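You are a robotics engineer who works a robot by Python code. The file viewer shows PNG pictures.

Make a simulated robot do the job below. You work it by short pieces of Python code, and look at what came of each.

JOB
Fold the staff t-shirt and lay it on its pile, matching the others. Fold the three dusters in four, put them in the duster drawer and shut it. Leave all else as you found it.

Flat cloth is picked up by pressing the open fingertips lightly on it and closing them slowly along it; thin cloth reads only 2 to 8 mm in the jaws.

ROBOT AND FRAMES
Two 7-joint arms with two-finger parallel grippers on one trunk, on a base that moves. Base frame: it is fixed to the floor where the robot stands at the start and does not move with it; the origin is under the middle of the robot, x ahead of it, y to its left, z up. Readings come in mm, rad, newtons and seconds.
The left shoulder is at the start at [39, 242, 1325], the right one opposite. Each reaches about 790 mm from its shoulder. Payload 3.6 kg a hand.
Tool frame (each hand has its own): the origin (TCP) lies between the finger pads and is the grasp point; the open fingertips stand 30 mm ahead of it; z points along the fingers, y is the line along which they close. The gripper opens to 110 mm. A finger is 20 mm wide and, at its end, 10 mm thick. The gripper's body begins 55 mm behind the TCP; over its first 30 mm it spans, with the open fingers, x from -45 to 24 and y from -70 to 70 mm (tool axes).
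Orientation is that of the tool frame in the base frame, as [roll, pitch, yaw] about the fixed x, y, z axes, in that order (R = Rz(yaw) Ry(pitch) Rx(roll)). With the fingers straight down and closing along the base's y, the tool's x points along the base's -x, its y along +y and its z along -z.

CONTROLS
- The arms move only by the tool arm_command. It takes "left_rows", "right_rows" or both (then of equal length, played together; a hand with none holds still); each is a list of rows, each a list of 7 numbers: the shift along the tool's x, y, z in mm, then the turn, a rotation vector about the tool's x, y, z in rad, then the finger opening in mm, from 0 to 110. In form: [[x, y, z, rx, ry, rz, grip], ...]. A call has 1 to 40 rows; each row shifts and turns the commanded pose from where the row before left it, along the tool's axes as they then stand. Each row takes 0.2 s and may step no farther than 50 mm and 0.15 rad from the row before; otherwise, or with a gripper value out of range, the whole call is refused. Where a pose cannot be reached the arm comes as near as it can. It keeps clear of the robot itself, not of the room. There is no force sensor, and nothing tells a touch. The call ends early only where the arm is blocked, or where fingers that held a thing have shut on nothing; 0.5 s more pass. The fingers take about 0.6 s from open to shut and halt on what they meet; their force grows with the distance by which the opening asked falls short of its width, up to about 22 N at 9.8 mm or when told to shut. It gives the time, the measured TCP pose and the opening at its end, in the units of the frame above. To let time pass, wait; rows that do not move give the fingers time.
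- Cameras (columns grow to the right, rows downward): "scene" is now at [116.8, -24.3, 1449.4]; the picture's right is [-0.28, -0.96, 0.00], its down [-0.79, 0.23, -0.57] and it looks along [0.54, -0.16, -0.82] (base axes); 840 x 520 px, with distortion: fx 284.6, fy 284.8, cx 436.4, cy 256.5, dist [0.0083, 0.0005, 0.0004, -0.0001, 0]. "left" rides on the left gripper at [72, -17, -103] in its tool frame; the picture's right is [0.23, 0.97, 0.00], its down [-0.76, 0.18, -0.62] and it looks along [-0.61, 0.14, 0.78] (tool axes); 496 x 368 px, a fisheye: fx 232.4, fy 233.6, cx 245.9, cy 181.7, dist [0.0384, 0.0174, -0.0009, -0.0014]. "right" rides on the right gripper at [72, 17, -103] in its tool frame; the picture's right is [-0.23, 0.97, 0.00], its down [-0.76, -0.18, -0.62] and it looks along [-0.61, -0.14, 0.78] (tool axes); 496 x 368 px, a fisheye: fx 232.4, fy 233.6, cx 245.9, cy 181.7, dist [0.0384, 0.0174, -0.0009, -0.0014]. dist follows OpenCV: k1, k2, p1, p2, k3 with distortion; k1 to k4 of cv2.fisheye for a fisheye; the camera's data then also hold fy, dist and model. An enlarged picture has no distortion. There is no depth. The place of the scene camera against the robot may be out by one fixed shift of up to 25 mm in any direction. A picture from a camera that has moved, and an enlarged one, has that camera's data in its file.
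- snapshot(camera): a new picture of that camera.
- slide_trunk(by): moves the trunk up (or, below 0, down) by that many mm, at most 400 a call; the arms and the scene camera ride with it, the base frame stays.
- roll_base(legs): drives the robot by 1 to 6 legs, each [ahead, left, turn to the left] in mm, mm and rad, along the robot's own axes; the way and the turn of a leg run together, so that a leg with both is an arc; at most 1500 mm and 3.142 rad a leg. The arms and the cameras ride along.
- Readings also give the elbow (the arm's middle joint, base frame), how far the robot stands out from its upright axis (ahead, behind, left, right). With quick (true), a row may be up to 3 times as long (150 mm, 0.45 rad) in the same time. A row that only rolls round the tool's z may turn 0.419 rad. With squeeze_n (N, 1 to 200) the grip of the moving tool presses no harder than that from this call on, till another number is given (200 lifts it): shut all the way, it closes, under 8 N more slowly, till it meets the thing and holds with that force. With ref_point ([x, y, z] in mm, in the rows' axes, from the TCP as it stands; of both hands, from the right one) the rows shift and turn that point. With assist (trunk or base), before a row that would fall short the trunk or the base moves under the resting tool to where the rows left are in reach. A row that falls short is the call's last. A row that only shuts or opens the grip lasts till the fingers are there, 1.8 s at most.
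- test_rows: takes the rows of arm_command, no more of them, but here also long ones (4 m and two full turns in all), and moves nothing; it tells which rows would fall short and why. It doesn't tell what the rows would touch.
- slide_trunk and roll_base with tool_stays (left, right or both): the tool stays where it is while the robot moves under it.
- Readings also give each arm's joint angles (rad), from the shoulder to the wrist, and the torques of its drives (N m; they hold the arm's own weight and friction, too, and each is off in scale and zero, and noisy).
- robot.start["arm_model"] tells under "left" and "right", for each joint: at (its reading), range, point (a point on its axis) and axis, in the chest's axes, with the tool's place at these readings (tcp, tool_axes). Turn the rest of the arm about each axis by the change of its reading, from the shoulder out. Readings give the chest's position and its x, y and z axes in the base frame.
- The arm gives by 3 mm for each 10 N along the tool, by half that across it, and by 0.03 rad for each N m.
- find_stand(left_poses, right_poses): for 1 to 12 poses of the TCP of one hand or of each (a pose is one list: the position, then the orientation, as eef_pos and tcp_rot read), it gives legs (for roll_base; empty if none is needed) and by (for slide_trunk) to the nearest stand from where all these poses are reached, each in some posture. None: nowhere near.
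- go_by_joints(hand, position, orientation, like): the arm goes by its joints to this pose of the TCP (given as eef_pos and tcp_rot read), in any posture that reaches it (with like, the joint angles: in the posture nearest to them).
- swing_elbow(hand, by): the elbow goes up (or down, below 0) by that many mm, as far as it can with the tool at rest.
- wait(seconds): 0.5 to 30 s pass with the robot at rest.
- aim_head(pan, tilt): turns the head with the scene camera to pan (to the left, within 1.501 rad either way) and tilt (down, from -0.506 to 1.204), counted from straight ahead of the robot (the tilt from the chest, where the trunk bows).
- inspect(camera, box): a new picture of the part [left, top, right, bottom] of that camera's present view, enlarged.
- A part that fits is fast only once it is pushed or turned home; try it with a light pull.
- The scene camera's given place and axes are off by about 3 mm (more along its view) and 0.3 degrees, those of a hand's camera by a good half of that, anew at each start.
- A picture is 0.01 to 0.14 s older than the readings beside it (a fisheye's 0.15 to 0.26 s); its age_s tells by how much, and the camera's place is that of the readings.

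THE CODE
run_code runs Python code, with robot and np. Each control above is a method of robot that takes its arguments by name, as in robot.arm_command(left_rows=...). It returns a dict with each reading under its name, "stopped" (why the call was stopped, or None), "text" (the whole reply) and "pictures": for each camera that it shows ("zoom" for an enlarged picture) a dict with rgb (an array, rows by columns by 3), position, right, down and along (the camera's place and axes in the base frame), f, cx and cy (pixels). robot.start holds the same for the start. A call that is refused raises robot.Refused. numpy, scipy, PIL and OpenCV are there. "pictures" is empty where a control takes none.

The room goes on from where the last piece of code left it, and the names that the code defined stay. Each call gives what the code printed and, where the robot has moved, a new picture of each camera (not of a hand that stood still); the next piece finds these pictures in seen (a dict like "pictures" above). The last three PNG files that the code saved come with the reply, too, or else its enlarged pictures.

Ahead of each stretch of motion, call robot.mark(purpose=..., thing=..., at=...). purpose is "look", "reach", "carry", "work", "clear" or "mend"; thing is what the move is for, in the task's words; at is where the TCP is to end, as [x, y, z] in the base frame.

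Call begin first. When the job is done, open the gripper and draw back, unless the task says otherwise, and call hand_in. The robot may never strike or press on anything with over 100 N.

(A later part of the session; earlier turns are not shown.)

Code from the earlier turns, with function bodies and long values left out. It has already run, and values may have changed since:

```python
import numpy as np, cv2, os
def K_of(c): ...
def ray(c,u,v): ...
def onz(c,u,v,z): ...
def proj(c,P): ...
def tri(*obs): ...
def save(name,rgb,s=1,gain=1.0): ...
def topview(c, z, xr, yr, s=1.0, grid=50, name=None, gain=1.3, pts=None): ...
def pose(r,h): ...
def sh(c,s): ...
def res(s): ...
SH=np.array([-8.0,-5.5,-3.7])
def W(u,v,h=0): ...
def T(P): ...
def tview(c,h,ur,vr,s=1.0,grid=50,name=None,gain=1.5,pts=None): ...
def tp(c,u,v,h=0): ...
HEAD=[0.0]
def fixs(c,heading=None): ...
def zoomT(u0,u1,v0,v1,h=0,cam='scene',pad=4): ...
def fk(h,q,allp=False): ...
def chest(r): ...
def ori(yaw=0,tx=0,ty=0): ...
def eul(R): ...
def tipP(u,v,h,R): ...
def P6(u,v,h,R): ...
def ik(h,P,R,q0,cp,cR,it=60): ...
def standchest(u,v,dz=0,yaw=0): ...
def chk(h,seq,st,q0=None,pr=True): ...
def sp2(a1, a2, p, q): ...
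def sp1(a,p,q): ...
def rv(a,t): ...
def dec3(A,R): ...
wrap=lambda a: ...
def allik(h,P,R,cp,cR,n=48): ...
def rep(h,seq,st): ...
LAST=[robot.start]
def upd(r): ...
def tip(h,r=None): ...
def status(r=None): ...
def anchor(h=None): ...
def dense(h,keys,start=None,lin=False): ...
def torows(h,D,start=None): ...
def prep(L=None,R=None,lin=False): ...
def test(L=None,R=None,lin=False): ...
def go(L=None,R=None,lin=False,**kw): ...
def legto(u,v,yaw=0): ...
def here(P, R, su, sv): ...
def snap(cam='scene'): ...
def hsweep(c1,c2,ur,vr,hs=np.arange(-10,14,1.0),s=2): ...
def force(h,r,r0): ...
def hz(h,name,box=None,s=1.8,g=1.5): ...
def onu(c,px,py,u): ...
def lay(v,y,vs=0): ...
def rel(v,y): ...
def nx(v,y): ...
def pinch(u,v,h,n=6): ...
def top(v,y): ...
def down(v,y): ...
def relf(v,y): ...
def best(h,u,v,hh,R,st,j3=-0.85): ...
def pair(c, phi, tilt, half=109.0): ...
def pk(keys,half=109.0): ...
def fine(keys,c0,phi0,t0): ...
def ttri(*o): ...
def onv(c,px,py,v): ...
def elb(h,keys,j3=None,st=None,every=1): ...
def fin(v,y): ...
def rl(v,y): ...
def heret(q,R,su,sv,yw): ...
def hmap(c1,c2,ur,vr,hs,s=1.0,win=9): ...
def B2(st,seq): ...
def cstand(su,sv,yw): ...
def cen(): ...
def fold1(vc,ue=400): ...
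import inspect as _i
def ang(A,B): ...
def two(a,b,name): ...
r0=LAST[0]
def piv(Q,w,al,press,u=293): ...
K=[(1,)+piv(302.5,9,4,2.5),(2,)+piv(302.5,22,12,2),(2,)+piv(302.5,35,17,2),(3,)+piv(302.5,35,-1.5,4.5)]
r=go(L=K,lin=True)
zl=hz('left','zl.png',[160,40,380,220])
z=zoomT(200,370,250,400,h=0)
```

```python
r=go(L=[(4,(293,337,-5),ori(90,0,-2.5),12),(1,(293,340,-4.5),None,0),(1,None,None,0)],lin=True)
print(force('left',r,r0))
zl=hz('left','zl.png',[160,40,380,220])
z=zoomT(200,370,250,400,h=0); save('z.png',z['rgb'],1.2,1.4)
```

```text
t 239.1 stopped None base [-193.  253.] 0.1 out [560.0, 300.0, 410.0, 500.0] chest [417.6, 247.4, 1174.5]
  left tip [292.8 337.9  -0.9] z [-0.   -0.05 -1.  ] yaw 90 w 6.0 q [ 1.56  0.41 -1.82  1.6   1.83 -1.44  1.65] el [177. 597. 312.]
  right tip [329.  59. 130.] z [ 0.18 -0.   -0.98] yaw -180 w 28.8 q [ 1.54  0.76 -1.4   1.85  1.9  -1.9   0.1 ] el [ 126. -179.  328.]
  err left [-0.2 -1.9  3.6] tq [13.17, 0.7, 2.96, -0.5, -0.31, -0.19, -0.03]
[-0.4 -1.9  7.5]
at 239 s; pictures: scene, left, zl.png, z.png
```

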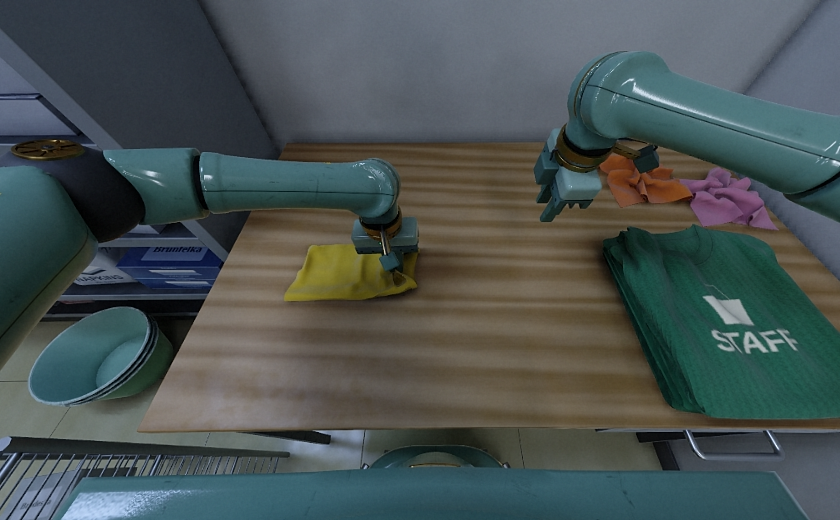

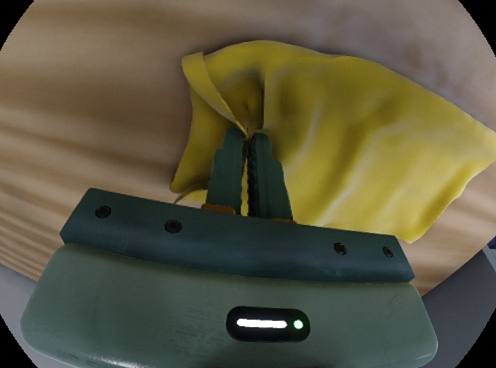

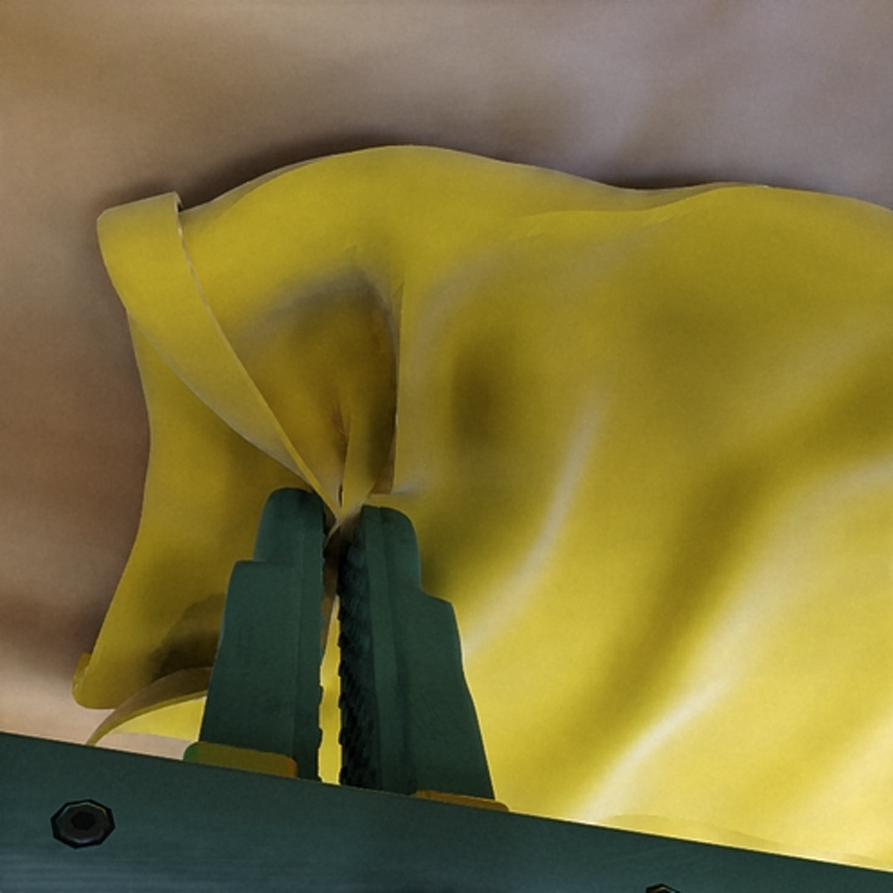

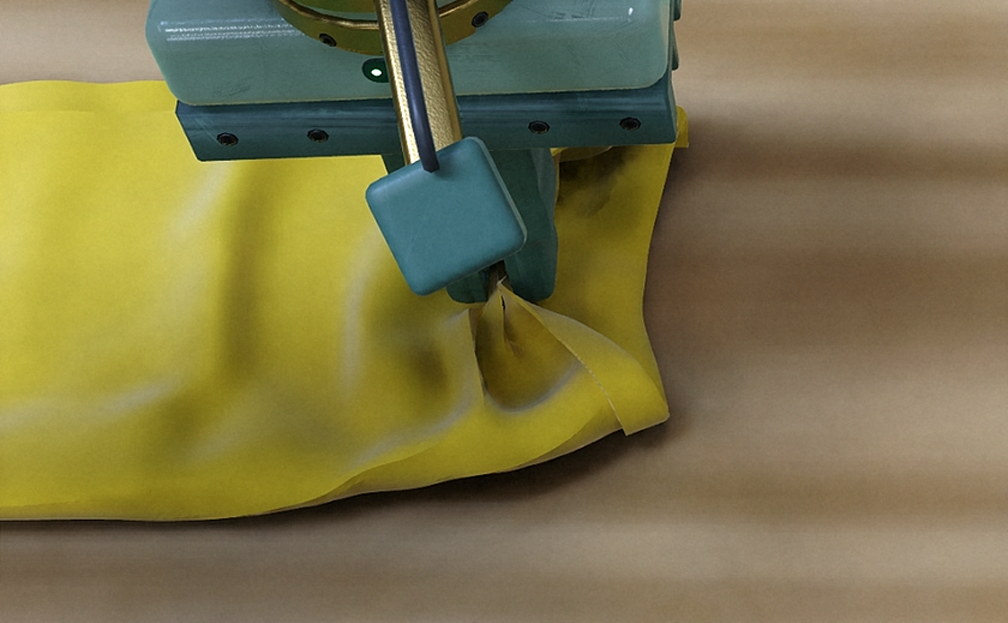

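```python
robot.mark(purpose='mend',thing='yellow duster',at=[float(x) for x in tipP(225,408,60,ori(90,15,0))])
K=[(2,(292,320,-2.5),ori(90,0,0),None),(2,(292,308,6),None,30),(2,(288,306,45),None,44),(5,(228,405,62),ori(90,15,0),52)]
t=test(L=K,lin=True)
if 'every row' in t['text']:
    r=go(L=K,lin=True)
    z=zoomT(180,400,240,570,h=0); save('z.png',z['rgb'],1.4,1.4); tview(z,4,(180,400),(240,580),3,20,'t.png')
```

```text
11 rows: every row is in reach
t 241.7 stopped None base [-193.  253.] 0.1 out [560.0, 300.0, 490.0, 500.0] chest [418.0, 247.9, 1174.5]
  left tip [227.9 404.5  62.1] z [ 0.26 -0.   -0.97] yaw 90 w 50.8 q [ 1.74  0.7  -1.93  2.24  1.53 -1.54  2.09] el [141. 680. 362.]
  right tip [329.4  59.2 129.7] z [ 0.18 -0.   -0.98] yaw -180 w 28.8 q [ 1.54  0.76 -1.4   1.85  1.9  -1.9   0.1 ] el [ 126. -179.  328.]
  err left [-0.1 -0.4  0.1] tq [13.8, -0.64, 4.11, 0.75, -0.18, 0.05, 0.07]
at 242 s; pictures: scene, left, z.png, t.png
```

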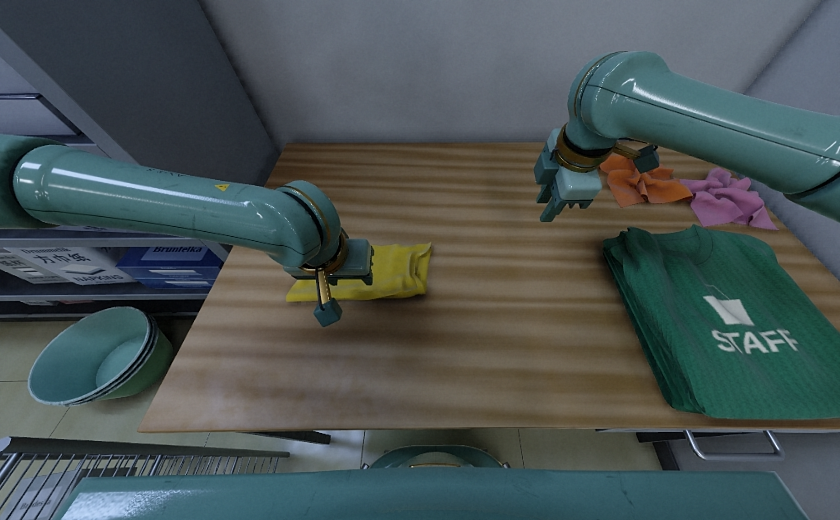

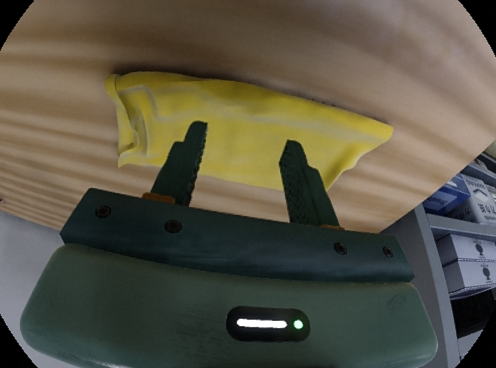

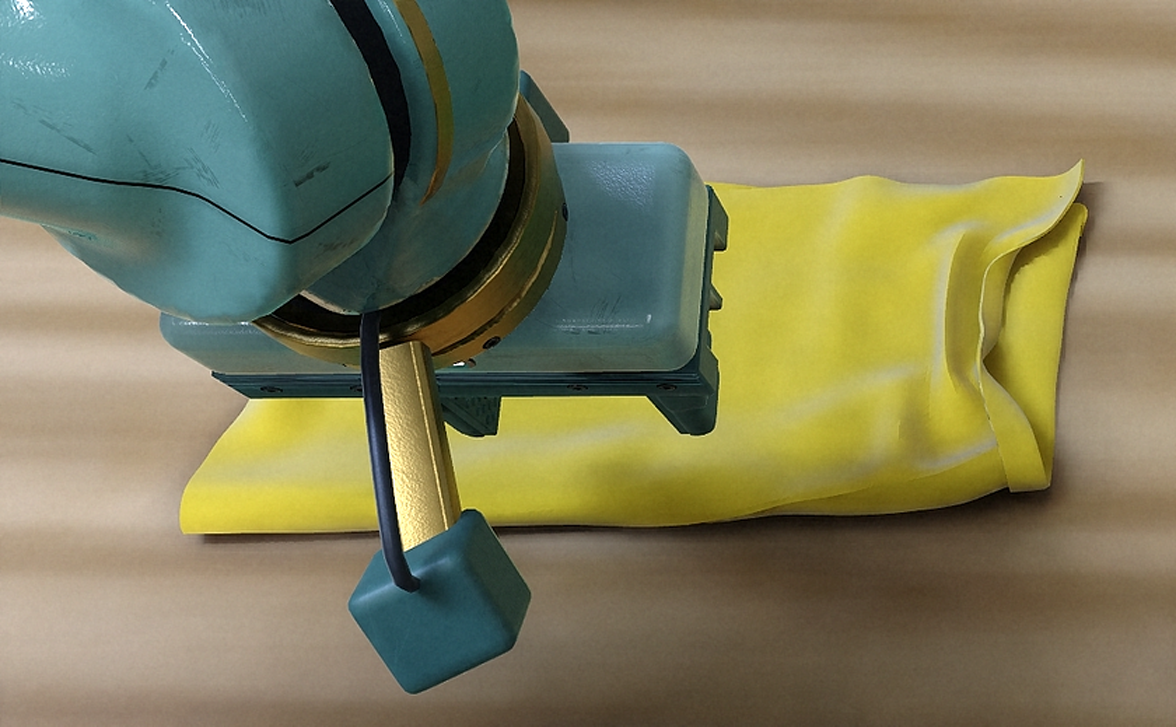

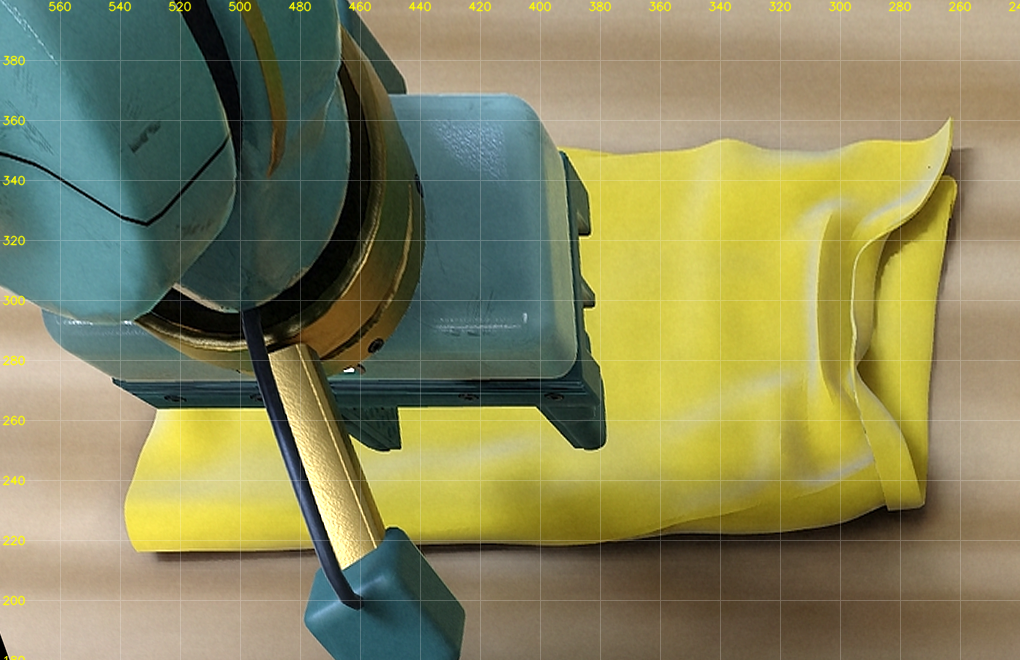

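```python
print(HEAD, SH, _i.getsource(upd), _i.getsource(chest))
robot.mark(purpose='look',thing='duster drawer',at=[float(x) for x in W(-31,-254,-86)])
r=upd(robot.aim_head(pan=-0.75,tilt=1.0))
sc=snap('scene'); save('s.png',sc['rgb'],1.6,1.4)
print(proj(sc,[W(-31,-188,-86),W(-31,-321,-86),W(7,-48,-30),W(7,-460,-30),W(7,-48,-127)]))
```

```text
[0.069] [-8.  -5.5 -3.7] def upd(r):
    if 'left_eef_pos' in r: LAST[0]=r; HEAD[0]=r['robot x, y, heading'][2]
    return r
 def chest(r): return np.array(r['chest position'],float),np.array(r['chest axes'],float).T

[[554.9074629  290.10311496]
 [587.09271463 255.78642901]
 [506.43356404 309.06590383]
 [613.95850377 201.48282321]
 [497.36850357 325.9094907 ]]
at 243 s; pictures: scene, s.png
```

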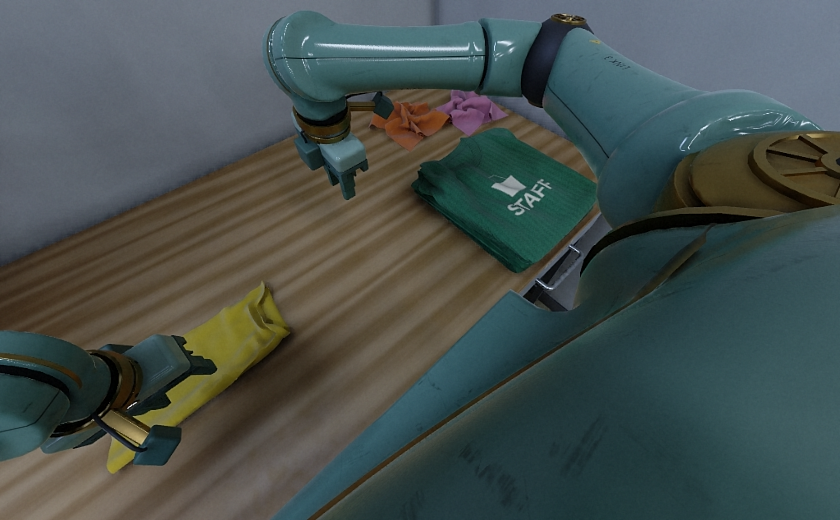

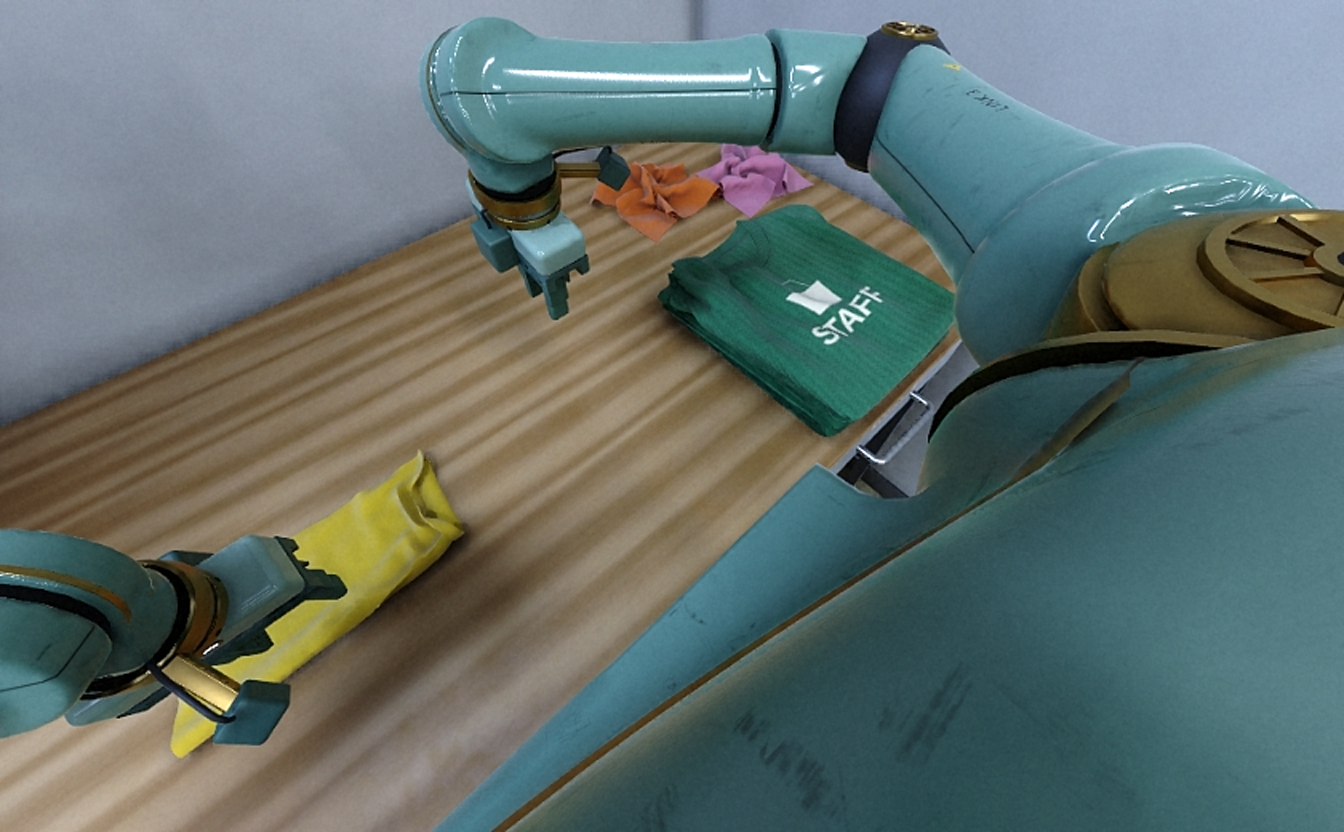

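```python
Rh=ori(180,40)
zt=np.array([np.sin(np.radians(40)),0,-np.cos(np.radians(40))])
bar=np.array([-31,-254,-86.])
pre=bar+16*zt-65*zt
K=[(4,(250,-80,150),ori(180,8),30),(4,(110,-230,140),ori(180,10),30),(3,(-10,-270,85),ori(180,22),30),(4,tuple(pre),Rh,30)]
K2=K+[(2,tuple(bar+16*zt),Rh,30),(8,tuple(bar+[-240,0,-16]),ori(180,12),0)]
t=test(R=K2); print(pre); print(elb('right',K2,every=2))
```

```text
!! step right_rows 64.88676755437457 0.07853981633974498
25 rows: every row is in reach
[ -62.49659287 -254.          -48.46382229]
[[ 105. -205.  339.]
 [  43. -253.  345.]
 [ -46. -290.  362.]
 [-162. -294.  385.]
 [-251. -252.  460.]
 [ -43. -215.  569.]
 [ -41. -270.  473.]
 [ -97. -296.  386.]
 [-119. -297.  353.]
 [-106. -297.  367.]
 [-103. -297.  375.]
 [-113. -297.  371.]
 [-143. -295.  341.]
 [-143. -295.  341.]]
at 243 s; pictures: scene
```

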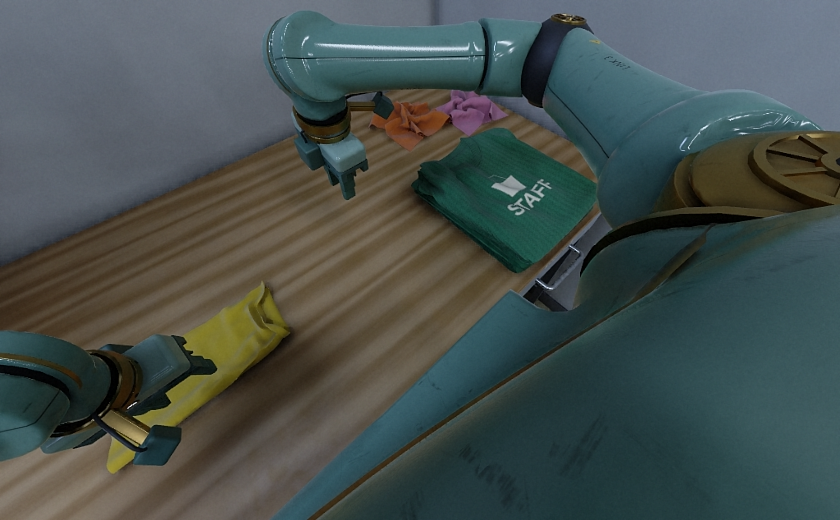

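```python
K=[(5,(250,-90,150),ori(180,6),30),(5,(110,-250,140),ori(180,6),30),(4,(-10,-285,80),ori(180,20),30),(5,tuple(pre),Rh,30)]
t=test(R=K)
if 'every row' in t['text']:
    robot.mark(purpose='reach',thing='duster drawer handle',at=[float(x) for x in tipP(*(bar+16*zt),Rh)])
    r=go(R=K)
    rr=snap('right'); save('r.png',rr['rgb'],2,1.5); sc=snap('scene')
    print(proj(rr,[W(-31,-188,-86),W(-31,-254,-86),W(-31,-321,-86)]))
```

```text
19 rows: every row is in reach
t 247.4 stopped None base [-193.  253.] 0.1 out [440.0, 300.0, 490.0, 620.0] chest [417.4, 247.5, 1175.7]
  left tip [228.  404.9  62.9] z [ 0.26  0.   -0.97] yaw 90 w 50.8 q [ 1.74  0.7  -1.93  2.23  1.53 -1.54  2.09] el [141. 679. 362.]
  right tip [ -62.1 -256.2  -48.4] z [ 0.64 -0.   -0.77] yaw 180 w 28.8 q [ 1.75  2.56 -2.52  1.98  2.34 -0.27 -2.99] el [-367. -168.  343.]
  err right [ 0.5 -2.1  0.2] tq [-5.09, -0.95, 3.93, 2.63, -0.01, 0.19, 0.03]
[[262.02935913 178.7537624 ]
 [247.06536418 117.7286165 ]
 [226.2921104   37.45407869]]
at 247 s; pictures: scene, right, r.png
```

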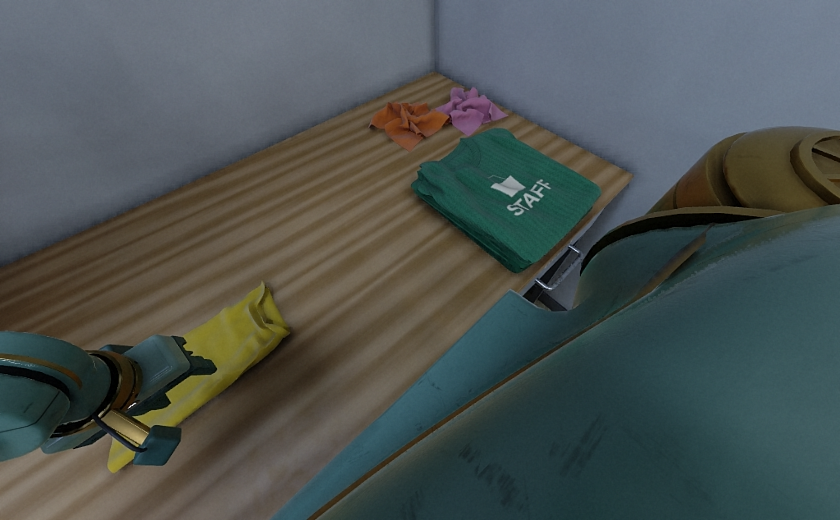

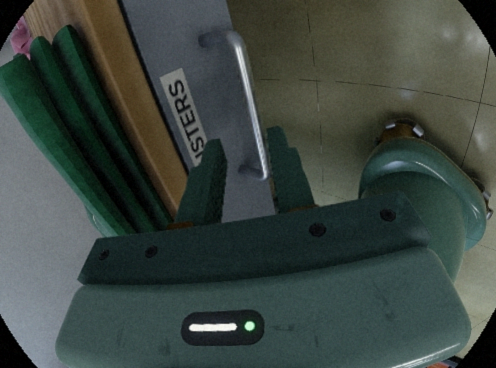

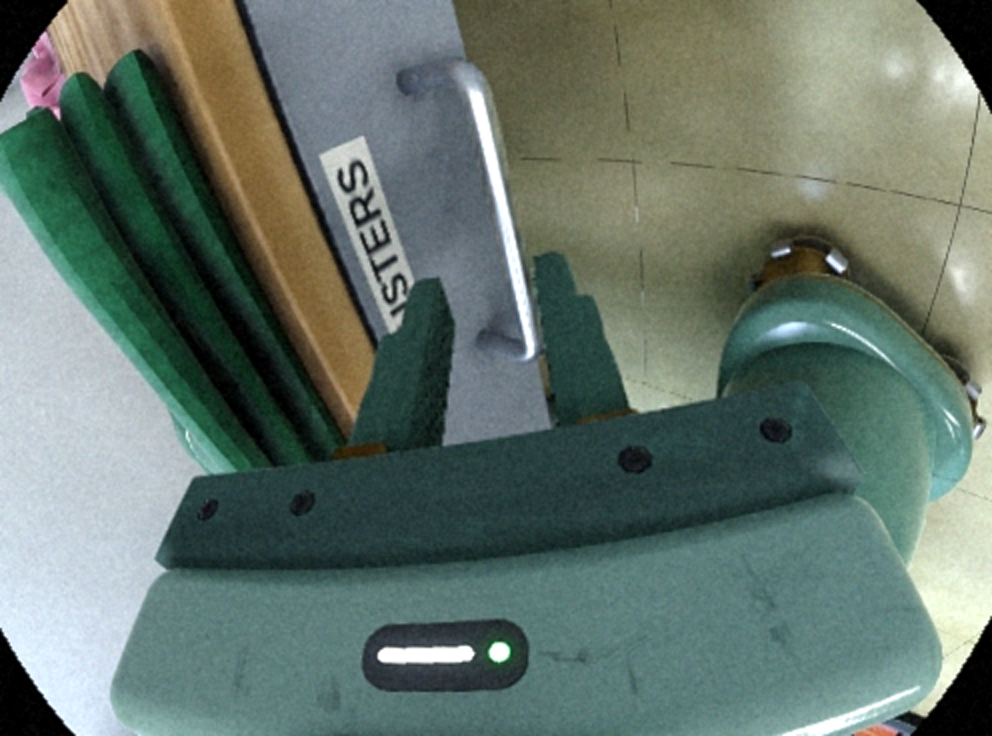

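```python
z=fixs(robot.inspect(camera='scene',box=[520,235,600,305])['pictures']['zoom']); save('z.png',z['rgb'],1.3,1.6)
zr=hz('right','zr.png',[170,10,330,200])
st=chest(LAST[0])
for q,R in [(tuple(pre),Rh),(tuple(bar+16*zt),Rh),(tuple(bar+[-120,0,-16]),ori(180,25)),(tuple(bar+[-240,0,-16]),ori(180,12))]:
    s,D=allik('right',tipP(*q,R),R,*st,n=36)
    print(q,D)
    for x in s:
        if x[1]>0.1: print('   ',x[0].round(2),round(x[1],2),T(x[2]).round())
```

```text
(np.float64(-62.49659287464042), np.float64(-254.0), np.float64(-48.463822287170075)) 378.5261571344095
    [-0.86  0.07  0.99  1.98  1.78 -1.14 -2.37] 0.29 [-371.  -30.  195.]
    [-0.86  0.07  0.99  1.98 -1.99  1.14  0.16] 0.29 [-371.  -30.  195.]
    [-0.74 -0.    1.09  1.98  1.76 -1.32 -2.33] 0.4 [-351.   -9.  165.]
    [-0.74 -0.    1.09  1.98 -2.12  1.32  0.07] 0.4 [-351.   -9.  165.]
    [-0.61 -0.06  1.2   1.98  1.75 -1.51 -2.3 ] 0.34 [-326.    8.  138.]
    [-0.61 -0.06  1.2   1.98 -2.27  1.51 -0.03] 0.34 [-326.    8.  138.]
    [-0.48 -0.1   1.31  1.98  1.75 -1.7  -2.26] 0.3 [-296.   20.  114.]
    [-0.48 -0.1   1.31  1.98 -2.42  1.7  -0.15] 0.3 [-296.   20.  114.]
    [-0.34 -0.13  1.43  1.98  1.76 -1.89 -2.23] 0.27 [-261.   28.   93.]
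    [-0.34 -0.13  1.43  1.98 -2.59  1.89 -0.3 ] 0.27 [-261.   28.   93.]
    [-0.2  -0.14  1.56  1.98  1.77 -2.08 -2.2 ] 0.26 [-224.   31.   77.]
    [-0.05 -0.14  1.68  1.98  1.79 -2.29 -2.15] 0.26 [-185.   30.   65.]
    [ 0.09 -0.11  1.8   1.98  1.84 -2.51 -2.09] 0.29 [-145.   23.   59.]
    [ 2.15  1.35  2.26  1.98 -0.93 -1.44  1.73] 0.31 [ -67. -294.  372.]
    [ 2.15  1.35  2.26  1.98  1.39  1.44 -2.24] 0.31 [ -67. -294.  372.]
    [-0.99  1.79 -0.88  1.98 -0.93 -1.44  1.73] 0.16 [ -67. -294.  372.]
    [-0.99  1.79 -0.88  1.98  1.39  1.44 -2.24] 0.16 [ -67. -294.  372.]
    [ 2.85  1.41  1.67  1.98 -1.07 -1.26  1.64] 0.11 [-105. -297.  389.]
    [ 2.85  1.41  1.67  1.98  1.38  1.26 -2.21] 0.11 [-105. -297.  389.]
    [-0.29  1.73 -1.48  1.98 -1.07 -1.26  1.64] 0.83 [-105. -297.  389.]
    [-0.29  1.73 -1.48  1.98  1.38  1.26 -2.21] 0.8 [-105. -297.  389.]
    [ 0.5   1.77 -2.15  1.98 -1.2  -1.08  1.56] 0.41 [-144. -295.  400.]
    [ 0.5   1.77 -2.15  1.98  1.36  1.08 -2.17] 0.41 [-144. -295.  400.]
    [-0.97  0.15  0.9   1.98  1.8  -0.96 -2.41] 0.18 [-385.  -54.  225.]
    [-0.97  0.15  0.9   1.98 -1.85  0.96  0.22] 0.18 [-385.  -54.  225.]
(np.float64(-20.715398245015372), np.float64(-254.0), np.float64(-98.25671108990365)) 406.3791124263572
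    [-0.73  0.13  0.86  1.86  1.63 -1.03 -2.37] 0.42 [-342.  -48.  164.]
    [-0.73  0.13  0.86  1.86 -2.07  1.03  0.21] 0.42 [-342.  -48.  164.]
    [-0.63  0.05  0.96  1.86  1.61 -1.2  -2.36] 0.45 [-324.  -24.  139.]
    [-0.63  0.05  0.96  1.86 -2.19  1.2   0.12] 0.45 [-324.  -24.  139.]
    [-0.51 -0.02  1.07  1.86  1.6  -1.37 -2.36] 0.38 [-299.   -4.  117.]
    [-0.51 -0.02  1.07  1.86 -2.32  1.37  0.01] 0.38 [-299.   -4.  117.]
    [-0.39 -0.08  1.19  1.86  1.58 -1.54 -2.36] 0.32 [-270.   13.   98.]
    [-0.39 -0.08  1.19  1.86 -2.46  1.54 -0.12] 0.32 [-270.   13.   98.]
    [-0.26 -0.12  1.31  1.86  1.57 -1.71 -2.36] 0.28 [-237.   25.   82.]
    [-0.26 -0.12  1.31  1.86 -2.62  1.71 -0.25] 0.25 [-237.   25.   82.]
    [-0.13 -0.15  1.44  1.86  1.55 -1.87 -2.36] 0.25 [-201.   33.   70.]
    [ 0.01 -0.16  1.57  1.86  1.54 -2.04 -2.36] 0.25 [-163.   35.   62.]
    [ 0.14 -0.15  1.7   1.86  1.52 -2.2  -2.37] 0.25 [-125.   33.   58.]
    [ 0.28 -0.12  1.83  1.86  1.49 -2.35 -2.39] 0.28 [-87.  25.  59.]
    [ 0.4  -0.08  1.96  1.86  1.46 -2.5  -2.41] 0.32 [-50.  13.  64.]
    [ 0.4  -0.08  1.96  1.86  2.64  2.5  -1.23] 0.22 [-50.  13.  64.]
    [ 0.53 -0.02  2.07  1.86  1.41 -2.62 -2.45] 0.24 [-17.  -4.  74.]
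    [ 0.53 -0.02  2.07  1.86  2.38  2.62 -1.48] 0.24 [-17.  -4.  74.]
    [ 0.64  0.05  2.18  1.86  1.33 -2.72 -2.52] 0.15 [ 13. -24.  88.]
    [ 0.64  0.05  2.18  1.86  2.14  2.72 -1.71] 0.14 [ 13. -24.  88.]
    [ 0.75  0.13  2.28  1.86  1.19 -2.75 -2.65] 0.11 [ 38. -48. 106.]
    [ 0.75  0.13  2.28  1.86  1.94  2.75 -1.9 ] 0.11 [ 38. -48. 106.]
    [ 0.85  0.23  2.38  1.86  0.99 -2.71 -2.85] 0.15 [ 58. -74. 126.]
    [ 0.85  0.23  2.38  1.86  1.81  2.71 -2.03] 0.15 [ 58. -74. 126.]
    [ 0.94  0.33  2.46  1.86  1.73  2.62 -2.1 ] 0.1 [  71. -102.  149.]
    [ 0.01  1.61 -1.58  1.86 -1.08 -1.02  1.52] 0.96 [-119. -297.  353.]
    [ 0.01  1.61 -1.58  1.86  1.51  1.02 -2.17] 0.83 [-119. -297.  353.]
    [-1.01  0.44  0.6   1.86  1.73 -0.53 -2.45] 0.14 [-361. -131.  241.]
    [-1.01  0.44  0.6   1.86 -1.68  0.53  0.42] 0.14 [-361. -131.  241.]
    [-0.93  0.33  0.68  1.86  1.68 -0.69 -2.41] 0.23 [-361. -102.  215.]
    [-0.93  0.33  0.68  1.86 -1.82  0.69  0.37] 0.23 [-361. -102.  215.]
    [-0.83  0.23  0.76  1.86  1.65 -0.86 -2.39] 0.32 [-355.  -74.  189.]
    [-0.83  0.23  0.76  1.86 -1.94  0.86  0.3 ] 0.32 [-355.  -74.  189.]
(np.float64(-151.0), np.float64(-254.0), np.float64(-102.0)) 404.7302978805392
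    [-0.93  0.06  0.95  1.86  1.64 -1.17 -2.37] 0.22 [-383.  -28.  212.]
    [-0.93  0.06  0.95  1.86 -2.15  1.17  0.13] 0.22 [-383.  -28.  212.]
    [-0.82 -0.01  1.05  1.86  1.62 -1.34 -2.37] 0.33 [-367.   -7.  184.]
    [-0.82 -0.01  1.05  1.86 -2.28  1.34  0.02] 0.33 [-367.   -7.  184.]
    [-0.7  -0.07  1.17  1.86  1.6  -1.51 -2.36] 0.33 [-345.   11.  157.]
    [-0.7  -0.07  1.17  1.86 -2.42  1.51 -0.1 ] 0.33 [-345.   11.  157.]
    [-0.57 -0.11  1.29  1.86  1.59 -1.68 -2.35] 0.29 [-318.   24.  132.]
    [-0.57 -0.11  1.29  1.86 -2.57  1.68 -0.23] 0.29 [-318.   24.  132.]
    [-0.44 -0.14  1.42  1.86  1.58 -1.85 -2.35] 0.26 [-288.   32.  109.]
    [-0.44 -0.14  1.42  1.86 -2.73  1.85 -0.38] 0.13 [-288.   32.  109.]
    [-0.3  -0.15  1.55  1.86  1.56 -2.01 -2.35] 0.25 [-254.   35.   90.]
    [-0.16 -0.15  1.68  1.86  1.55 -2.18 -2.35] 0.25 [-218.   33.   75.]
    [-0.03 -0.13  1.81  1.86  1.53 -2.34 -2.36] 0.28 [-181.   27.   65.]
    [ 0.1  -0.09  1.93  1.86  1.51 -2.5  -2.37] 0.32 [-145.   15.   59.]
    [ 0.1  -0.09  1.93  1.86  2.68  2.5  -1.2 ] 0.18 [-145.   15.   59.]
    [ 0.22 -0.03  2.05  1.86  1.47 -2.64 -2.4 ] 0.22 [-109.   -1.   58.]
    [ 0.22 -0.03  2.05  1.86  2.42  2.64 -1.45] 0.22 [-109.   -1.   58.]
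    [ 0.34  0.04  2.16  1.86  1.41 -2.76 -2.45] 0.1 [-76. -21.  62.]
    [ 0.34  0.04  2.16  1.86  2.15  2.76 -1.71] 0.1 [-76. -21.  62.]
    [ 0.64  0.31  2.45  1.86  1.69  2.7  -2.14] 0.12 [ -0. -98. 103.]
    [ 2.41  1.52  2.01  1.86 -1.06 -1.08  1.54] 0.56 [-117. -297.  354.]
    [ 2.41  1.52  2.01  1.86  1.5   1.08 -2.18] 0.56 [-117. -297.  354.]
    [-0.73  1.62 -1.14  1.86 -1.06 -1.08  1.54] 0.42 [-117. -297.  354.]
    [-0.73  1.62 -1.14  1.86  1.5   1.08 -2.18] 0.42 [-117. -297.  354.]
    [-1.04  0.15  0.85  1.86  1.66 -1.   -2.39] 0.11 [-393.  -52.  241.]
    [-1.04  0.15  0.85  1.86 -2.02  1.    0.22] 0.11 [-393.  -52.  241.]
(np.float64(-271.0), np.float64(-254.0), np.float64(-102.0)) 423.4478953798115
    [-0.97 -0.04  1.09  1.78  1.6  -1.37 -2.45] 0.18 [-393.    2.  225.]
    [-0.97 -0.04  1.09  1.78 -2.31  1.37 -0.08] 0.18 [-393.    2.  225.]
    [-0.85 -0.09  1.21  1.78  1.58 -1.53 -2.45] 0.3 [-376.   17.  196.]
    [-0.85 -0.09  1.21  1.78 -2.46  1.53 -0.2 ] 0.3 [-376.   17.  196.]
    [-0.73 -0.13  1.34  1.78  1.55 -1.69 -2.45] 0.27 [-354.   28.  167.]
    [-0.73 -0.13  1.34  1.78 -2.61  1.69 -0.33] 0.25 [-354.   28.  167.]
    [-0.6  -0.15  1.47  1.78  1.53 -1.85 -2.45] 0.25 [-329.   34.  141.]
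    [-0.47 -0.15  1.61  1.78  1.5  -2.   -2.46] 0.25 [-300.   35.  118.]
    [-0.33 -0.14  1.75  1.78  1.47 -2.15 -2.48] 0.26 [-268.   31.   97.]
    [-0.21 -0.11  1.88  1.78  1.44 -2.3  -2.5 ] 0.29 [-236.   22.   81.]
    [-0.08 -0.06  2.    1.78  1.39 -2.43 -2.54] 0.34 [-203.    9.   70.]
    [-0.08 -0.06  2.    1.78  2.67  2.43 -1.25] 0.19 [-203.    9.   70.]
    [ 0.03 -0.    2.12  1.78  1.32 -2.53 -2.6 ] 0.33 [-171.   -9.   63.]
    [ 0.03 -0.    2.12  1.78  2.44  2.53 -1.47] 0.33 [-171.   -9.   63.]
    [ 0.14  0.07  2.23  1.78  1.21 -2.6  -2.69] 0.26 [-140.  -30.   62.]
    [ 0.14  0.07  2.23  1.78  2.22  2.6  -1.68] 0.26 [-140.  -30.   62.]
    [ 0.24  0.16  2.34  1.78  1.07 -2.63 -2.82] 0.18 [-112.  -55.   66.]
    [ 0.24  0.16  2.34  1.78  2.04  2.63 -1.85] 0.23 [-112.  -55.   66.]
    [ 0.33  0.26  2.44  1.78  1.9   2.59 -1.97] 0.13 [-88. -81.  74.]
    [ 1.82  1.62  2.43  1.78 -1.13 -1.    1.51] 0.14 [-149. -295.  346.]
    [ 1.82  1.62  2.43  1.78  1.48  1.   -2.16] 0.14 [-149. -295.  346.]
at 247 s; pictures: z.png, zr.png
```

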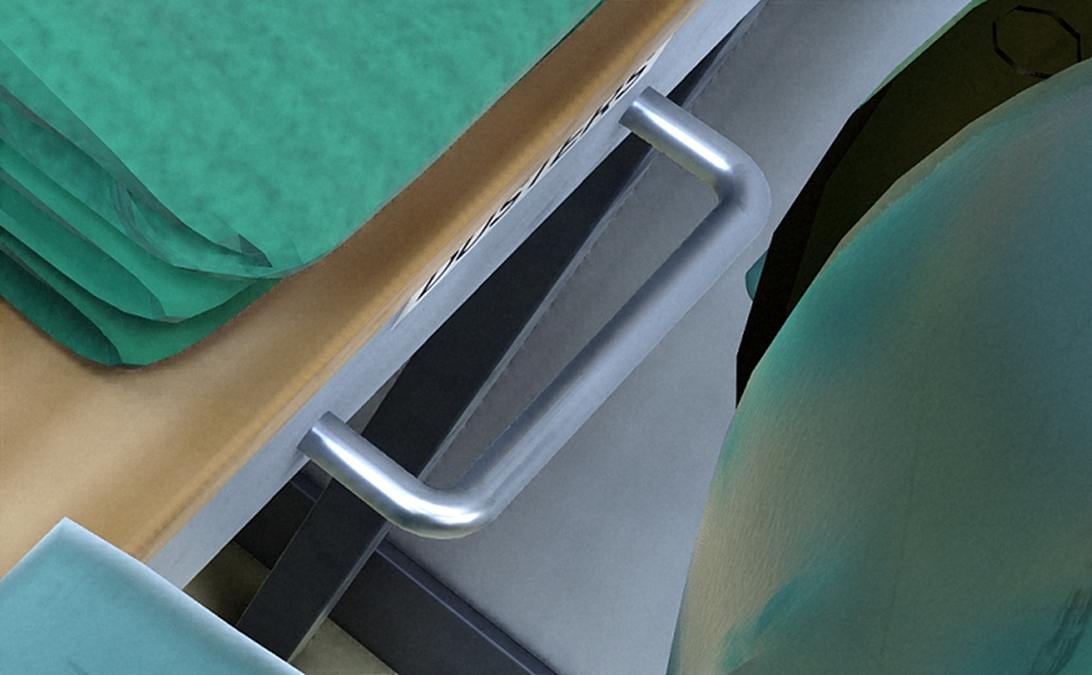

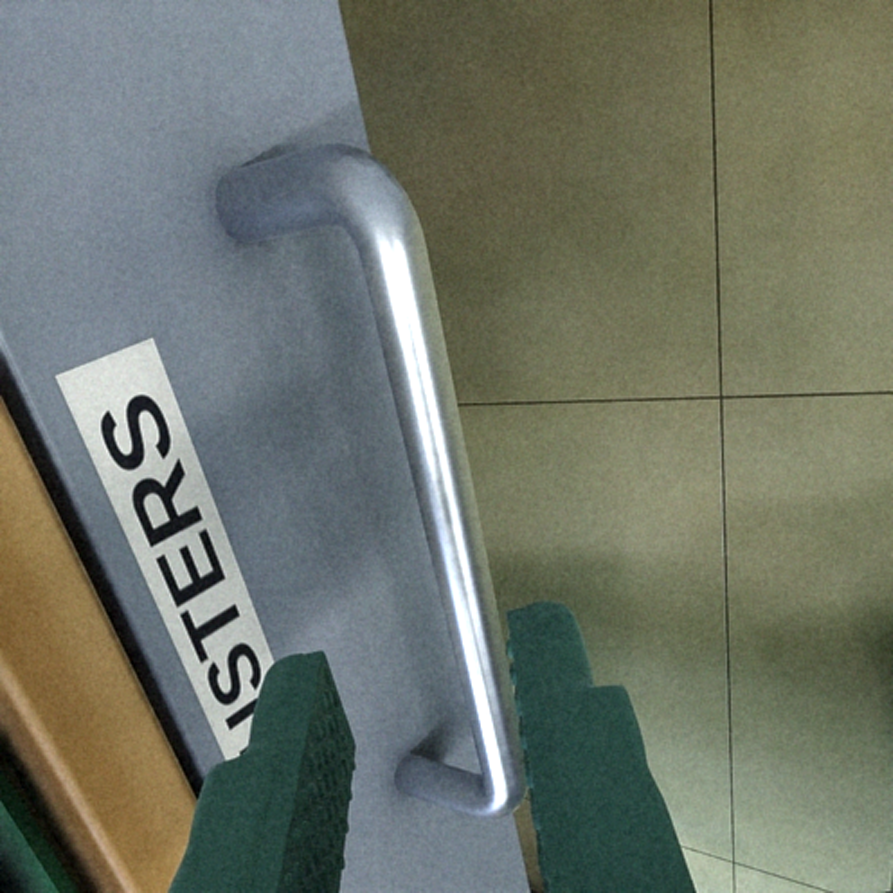

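```python
A=ttri((z,752/1.3,190/1.3),(zr,385/1.8,185/1.8)); B=ttri((z,458/1.3,520/1.3),(zr,502/1.8,800/1.8))
print(A,B)
print(ttri((z,634/1.3,105/1.3),(zr,228/1.8,200/1.8)),ttri((z,314/1.3,430/1.3),(zr,403/1.8,775/1.8)))
bar=(A[0]+B[0])/2; print(bar)
for tl in (40,25,12):
    K2=[(2,tuple(bar+16*zt),Rh,30),(8,tuple(bar+[-240,0,-16]),ori(180,tl),0)]
    t=test(R=K2,lin=True)
```

```text
(array([ -23., -322., -100.]), [4.7, 4.7]) (array([ -27., -186.,  -92.]), [3.6, 3.6])
(array([  14., -325.,  -98.]), [1.5, 1.5]) (array([  11., -182.,  -94.]), [3.2, 3.2])
[ -25. -254.  -96.]
10 rows: right hand would fall short: row 1, 2, 3, 4, 5, 6, 7, 8, 9, 10 (row 1: joint 2, 3 at its end (1 is at the shoulder); short by 11.0 mm and 0.0 rad; another posture of the arm reaches the last pose; with assist the robot looks for a place from which the rows are in reach)
10 rows: right hand would fall short: row 1, 2, 4, 5, 6, 7, 8, 9, 10 (row 1: joint 2, 3 at its end (1 is at the shoulder); short by 11.0 mm and 0.0 rad; another posture of the arm reaches the last pose; with assist the robot looks for a place from which the rows are in reach)
10 rows: right hand would fall short: row 1, 2, 6, 7, 8, 9, 10 (row 1: joint 2, 3 at its end (1 is at the shoulder); short by 11.0 mm and 0.0 rad; another posture of the arm reaches the last pose; with assist the robot looks for a place from which the rows are in reach)
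at 247 s; pictures: scene
```

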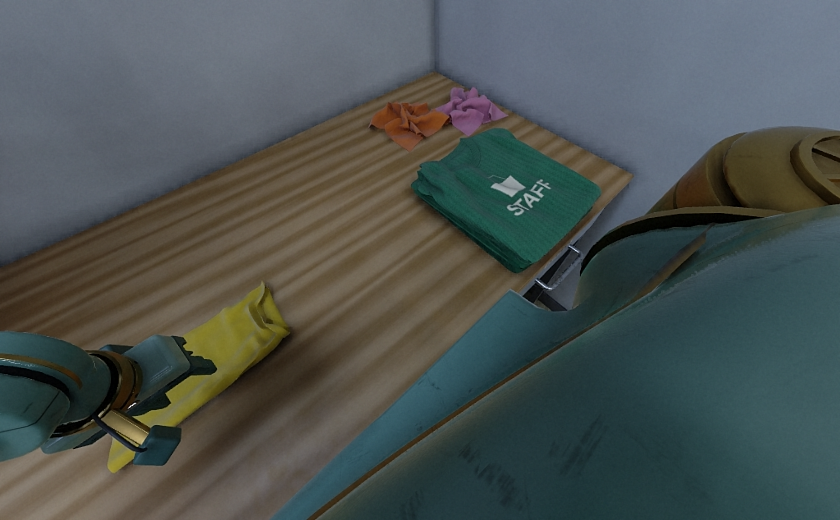

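```python
robot.mark(purpose='reach',thing='duster drawer handle',at=[float(x) for x in tipP(*(bar+16*zt),Rh)])
r=upd(robot.roll_base(legs=[legto(-350,230,-35)],tool_stays='right'));anchor();status(r)
if r['stopped']: print(r['text'])
zr2=hz('right','zr.png',[170,10,330,200])
sc=snap('scene'); save('s.png',sc['rgb'],1.6,1.4)
```

```text
t 248.6 stopped None base [-203.  253.] -3.0 out [440.0, 290.0, 490.0, 610.0] chest [405.8, 238.5, 1175.1]
  left tip [222.8 376.8  62.3] z [ 0.26 -0.01 -0.97] yaw 87 w 50.8 q [ 1.74  0.7  -1.93  2.23  1.53 -1.54  2.09] el [150. 655. 362.]
  right tip [ -62.2 -255.3  -48.6] z [ 0.64 -0.   -0.77] yaw -180 w 28.8 q [ 1.74  2.43 -2.55  2.02  2.28 -0.14 -2.93] el [-377. -198.  345.]
at 249 s; pictures: scene, left, zr.png, s.png
```

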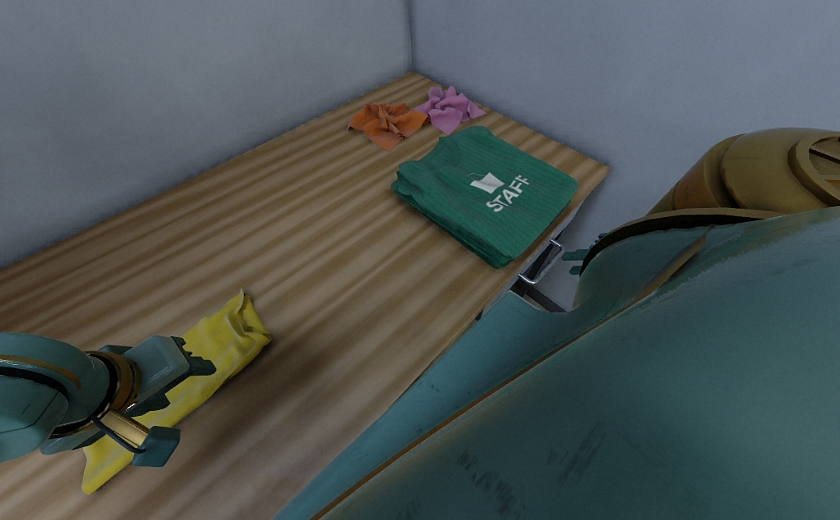

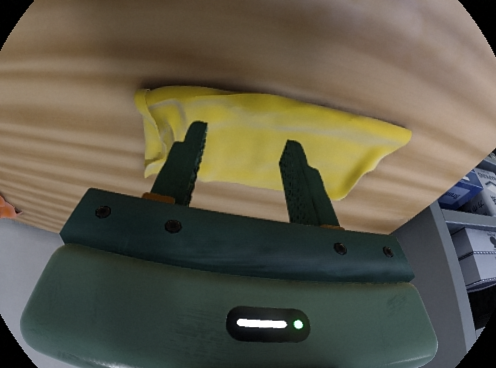

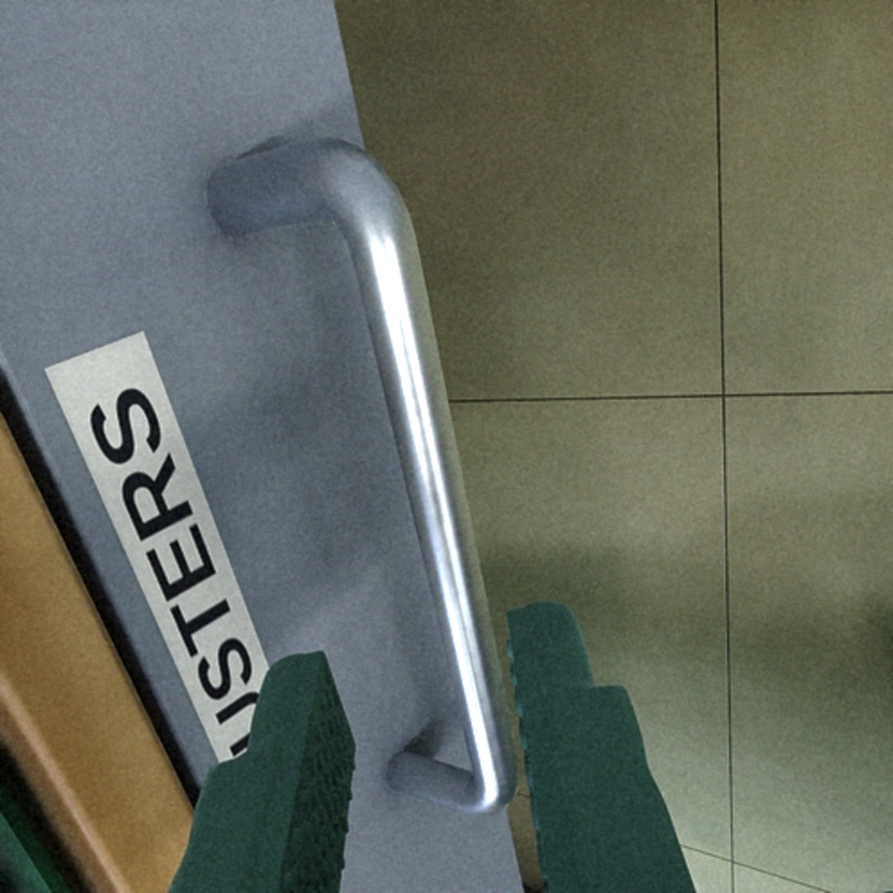

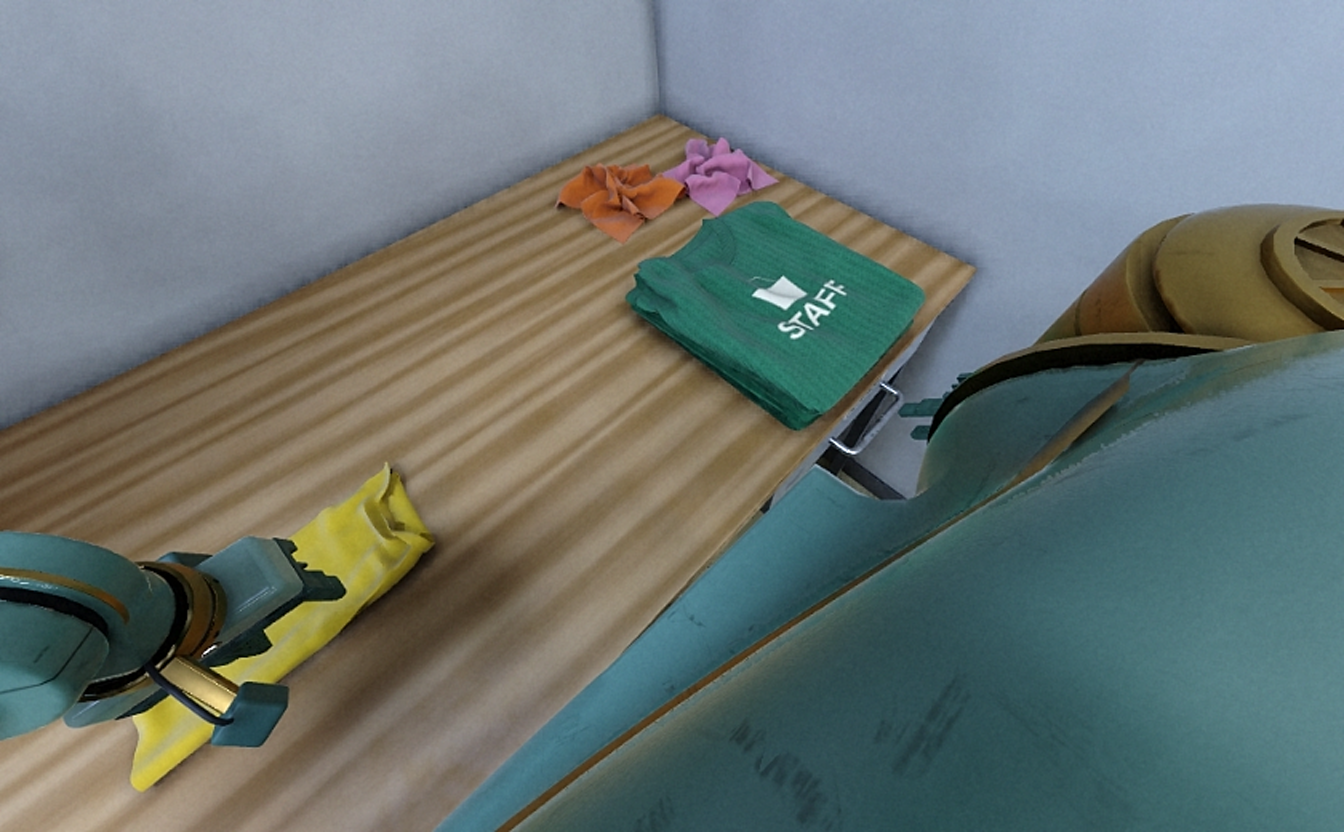

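```python
print(r['text'])
for by in (0,):
    pass
K=[(4,(-40,-280,60),ori(180,22),30),(4,(60,-265,130),ori(180,10),30),(5,(200,-150,150),ori(180,6),30)]
t=test(R=K)
```

```text
time: 248.6
left_eef_pos: [758.9, 390.9, 893.3]
left_tcp_rot: [3.14, 0.26, -3.129]
left_gripper_width: 50.8
left_joint angles: [1.738, 0.7, -1.934, 2.234, 1.532, -1.543, 2.089]
left_joint torques: [13.26, 0.17, 4.43, 1.13, -0.25, 0.14, -0.01]
left_elbow: [675.0, 663.9, 1164.0]
right_eef_pos: [506.0, -260.2, 776.4]
right_tcp_rot: [-2.442, -0.002, -1.501]
right_gripper_width: 28.8
right_joint angles: [1.735, 2.426, -2.553, 2.025, 2.276, -0.145, -2.929]
right_joint torques: [-4.24, -0.24, 3.69, 2.51, -0.01, 0.13, 0.03]
right_elbow: [207.1, -223.3, 1147.0]
trunk travel left (down, up): [-289.0, 475.0]
robot x, y, heading: [349.8, 239.0, 0.016]
stands out: [440.0, 290.0, 490.0, 610.0]
chest position: [405.8, 238.5, 1175.1]
chest axes: [[0.9873, 0.014, -0.1585], [-0.0142, 0.9999, 0.0], [0.1585, 0.0023, 0.9874]]
head pan, tilt: [-0.75, 1.0]
cut short: leg 1
13 rows: every row is in reach
at 249 s; pictures: scene
```

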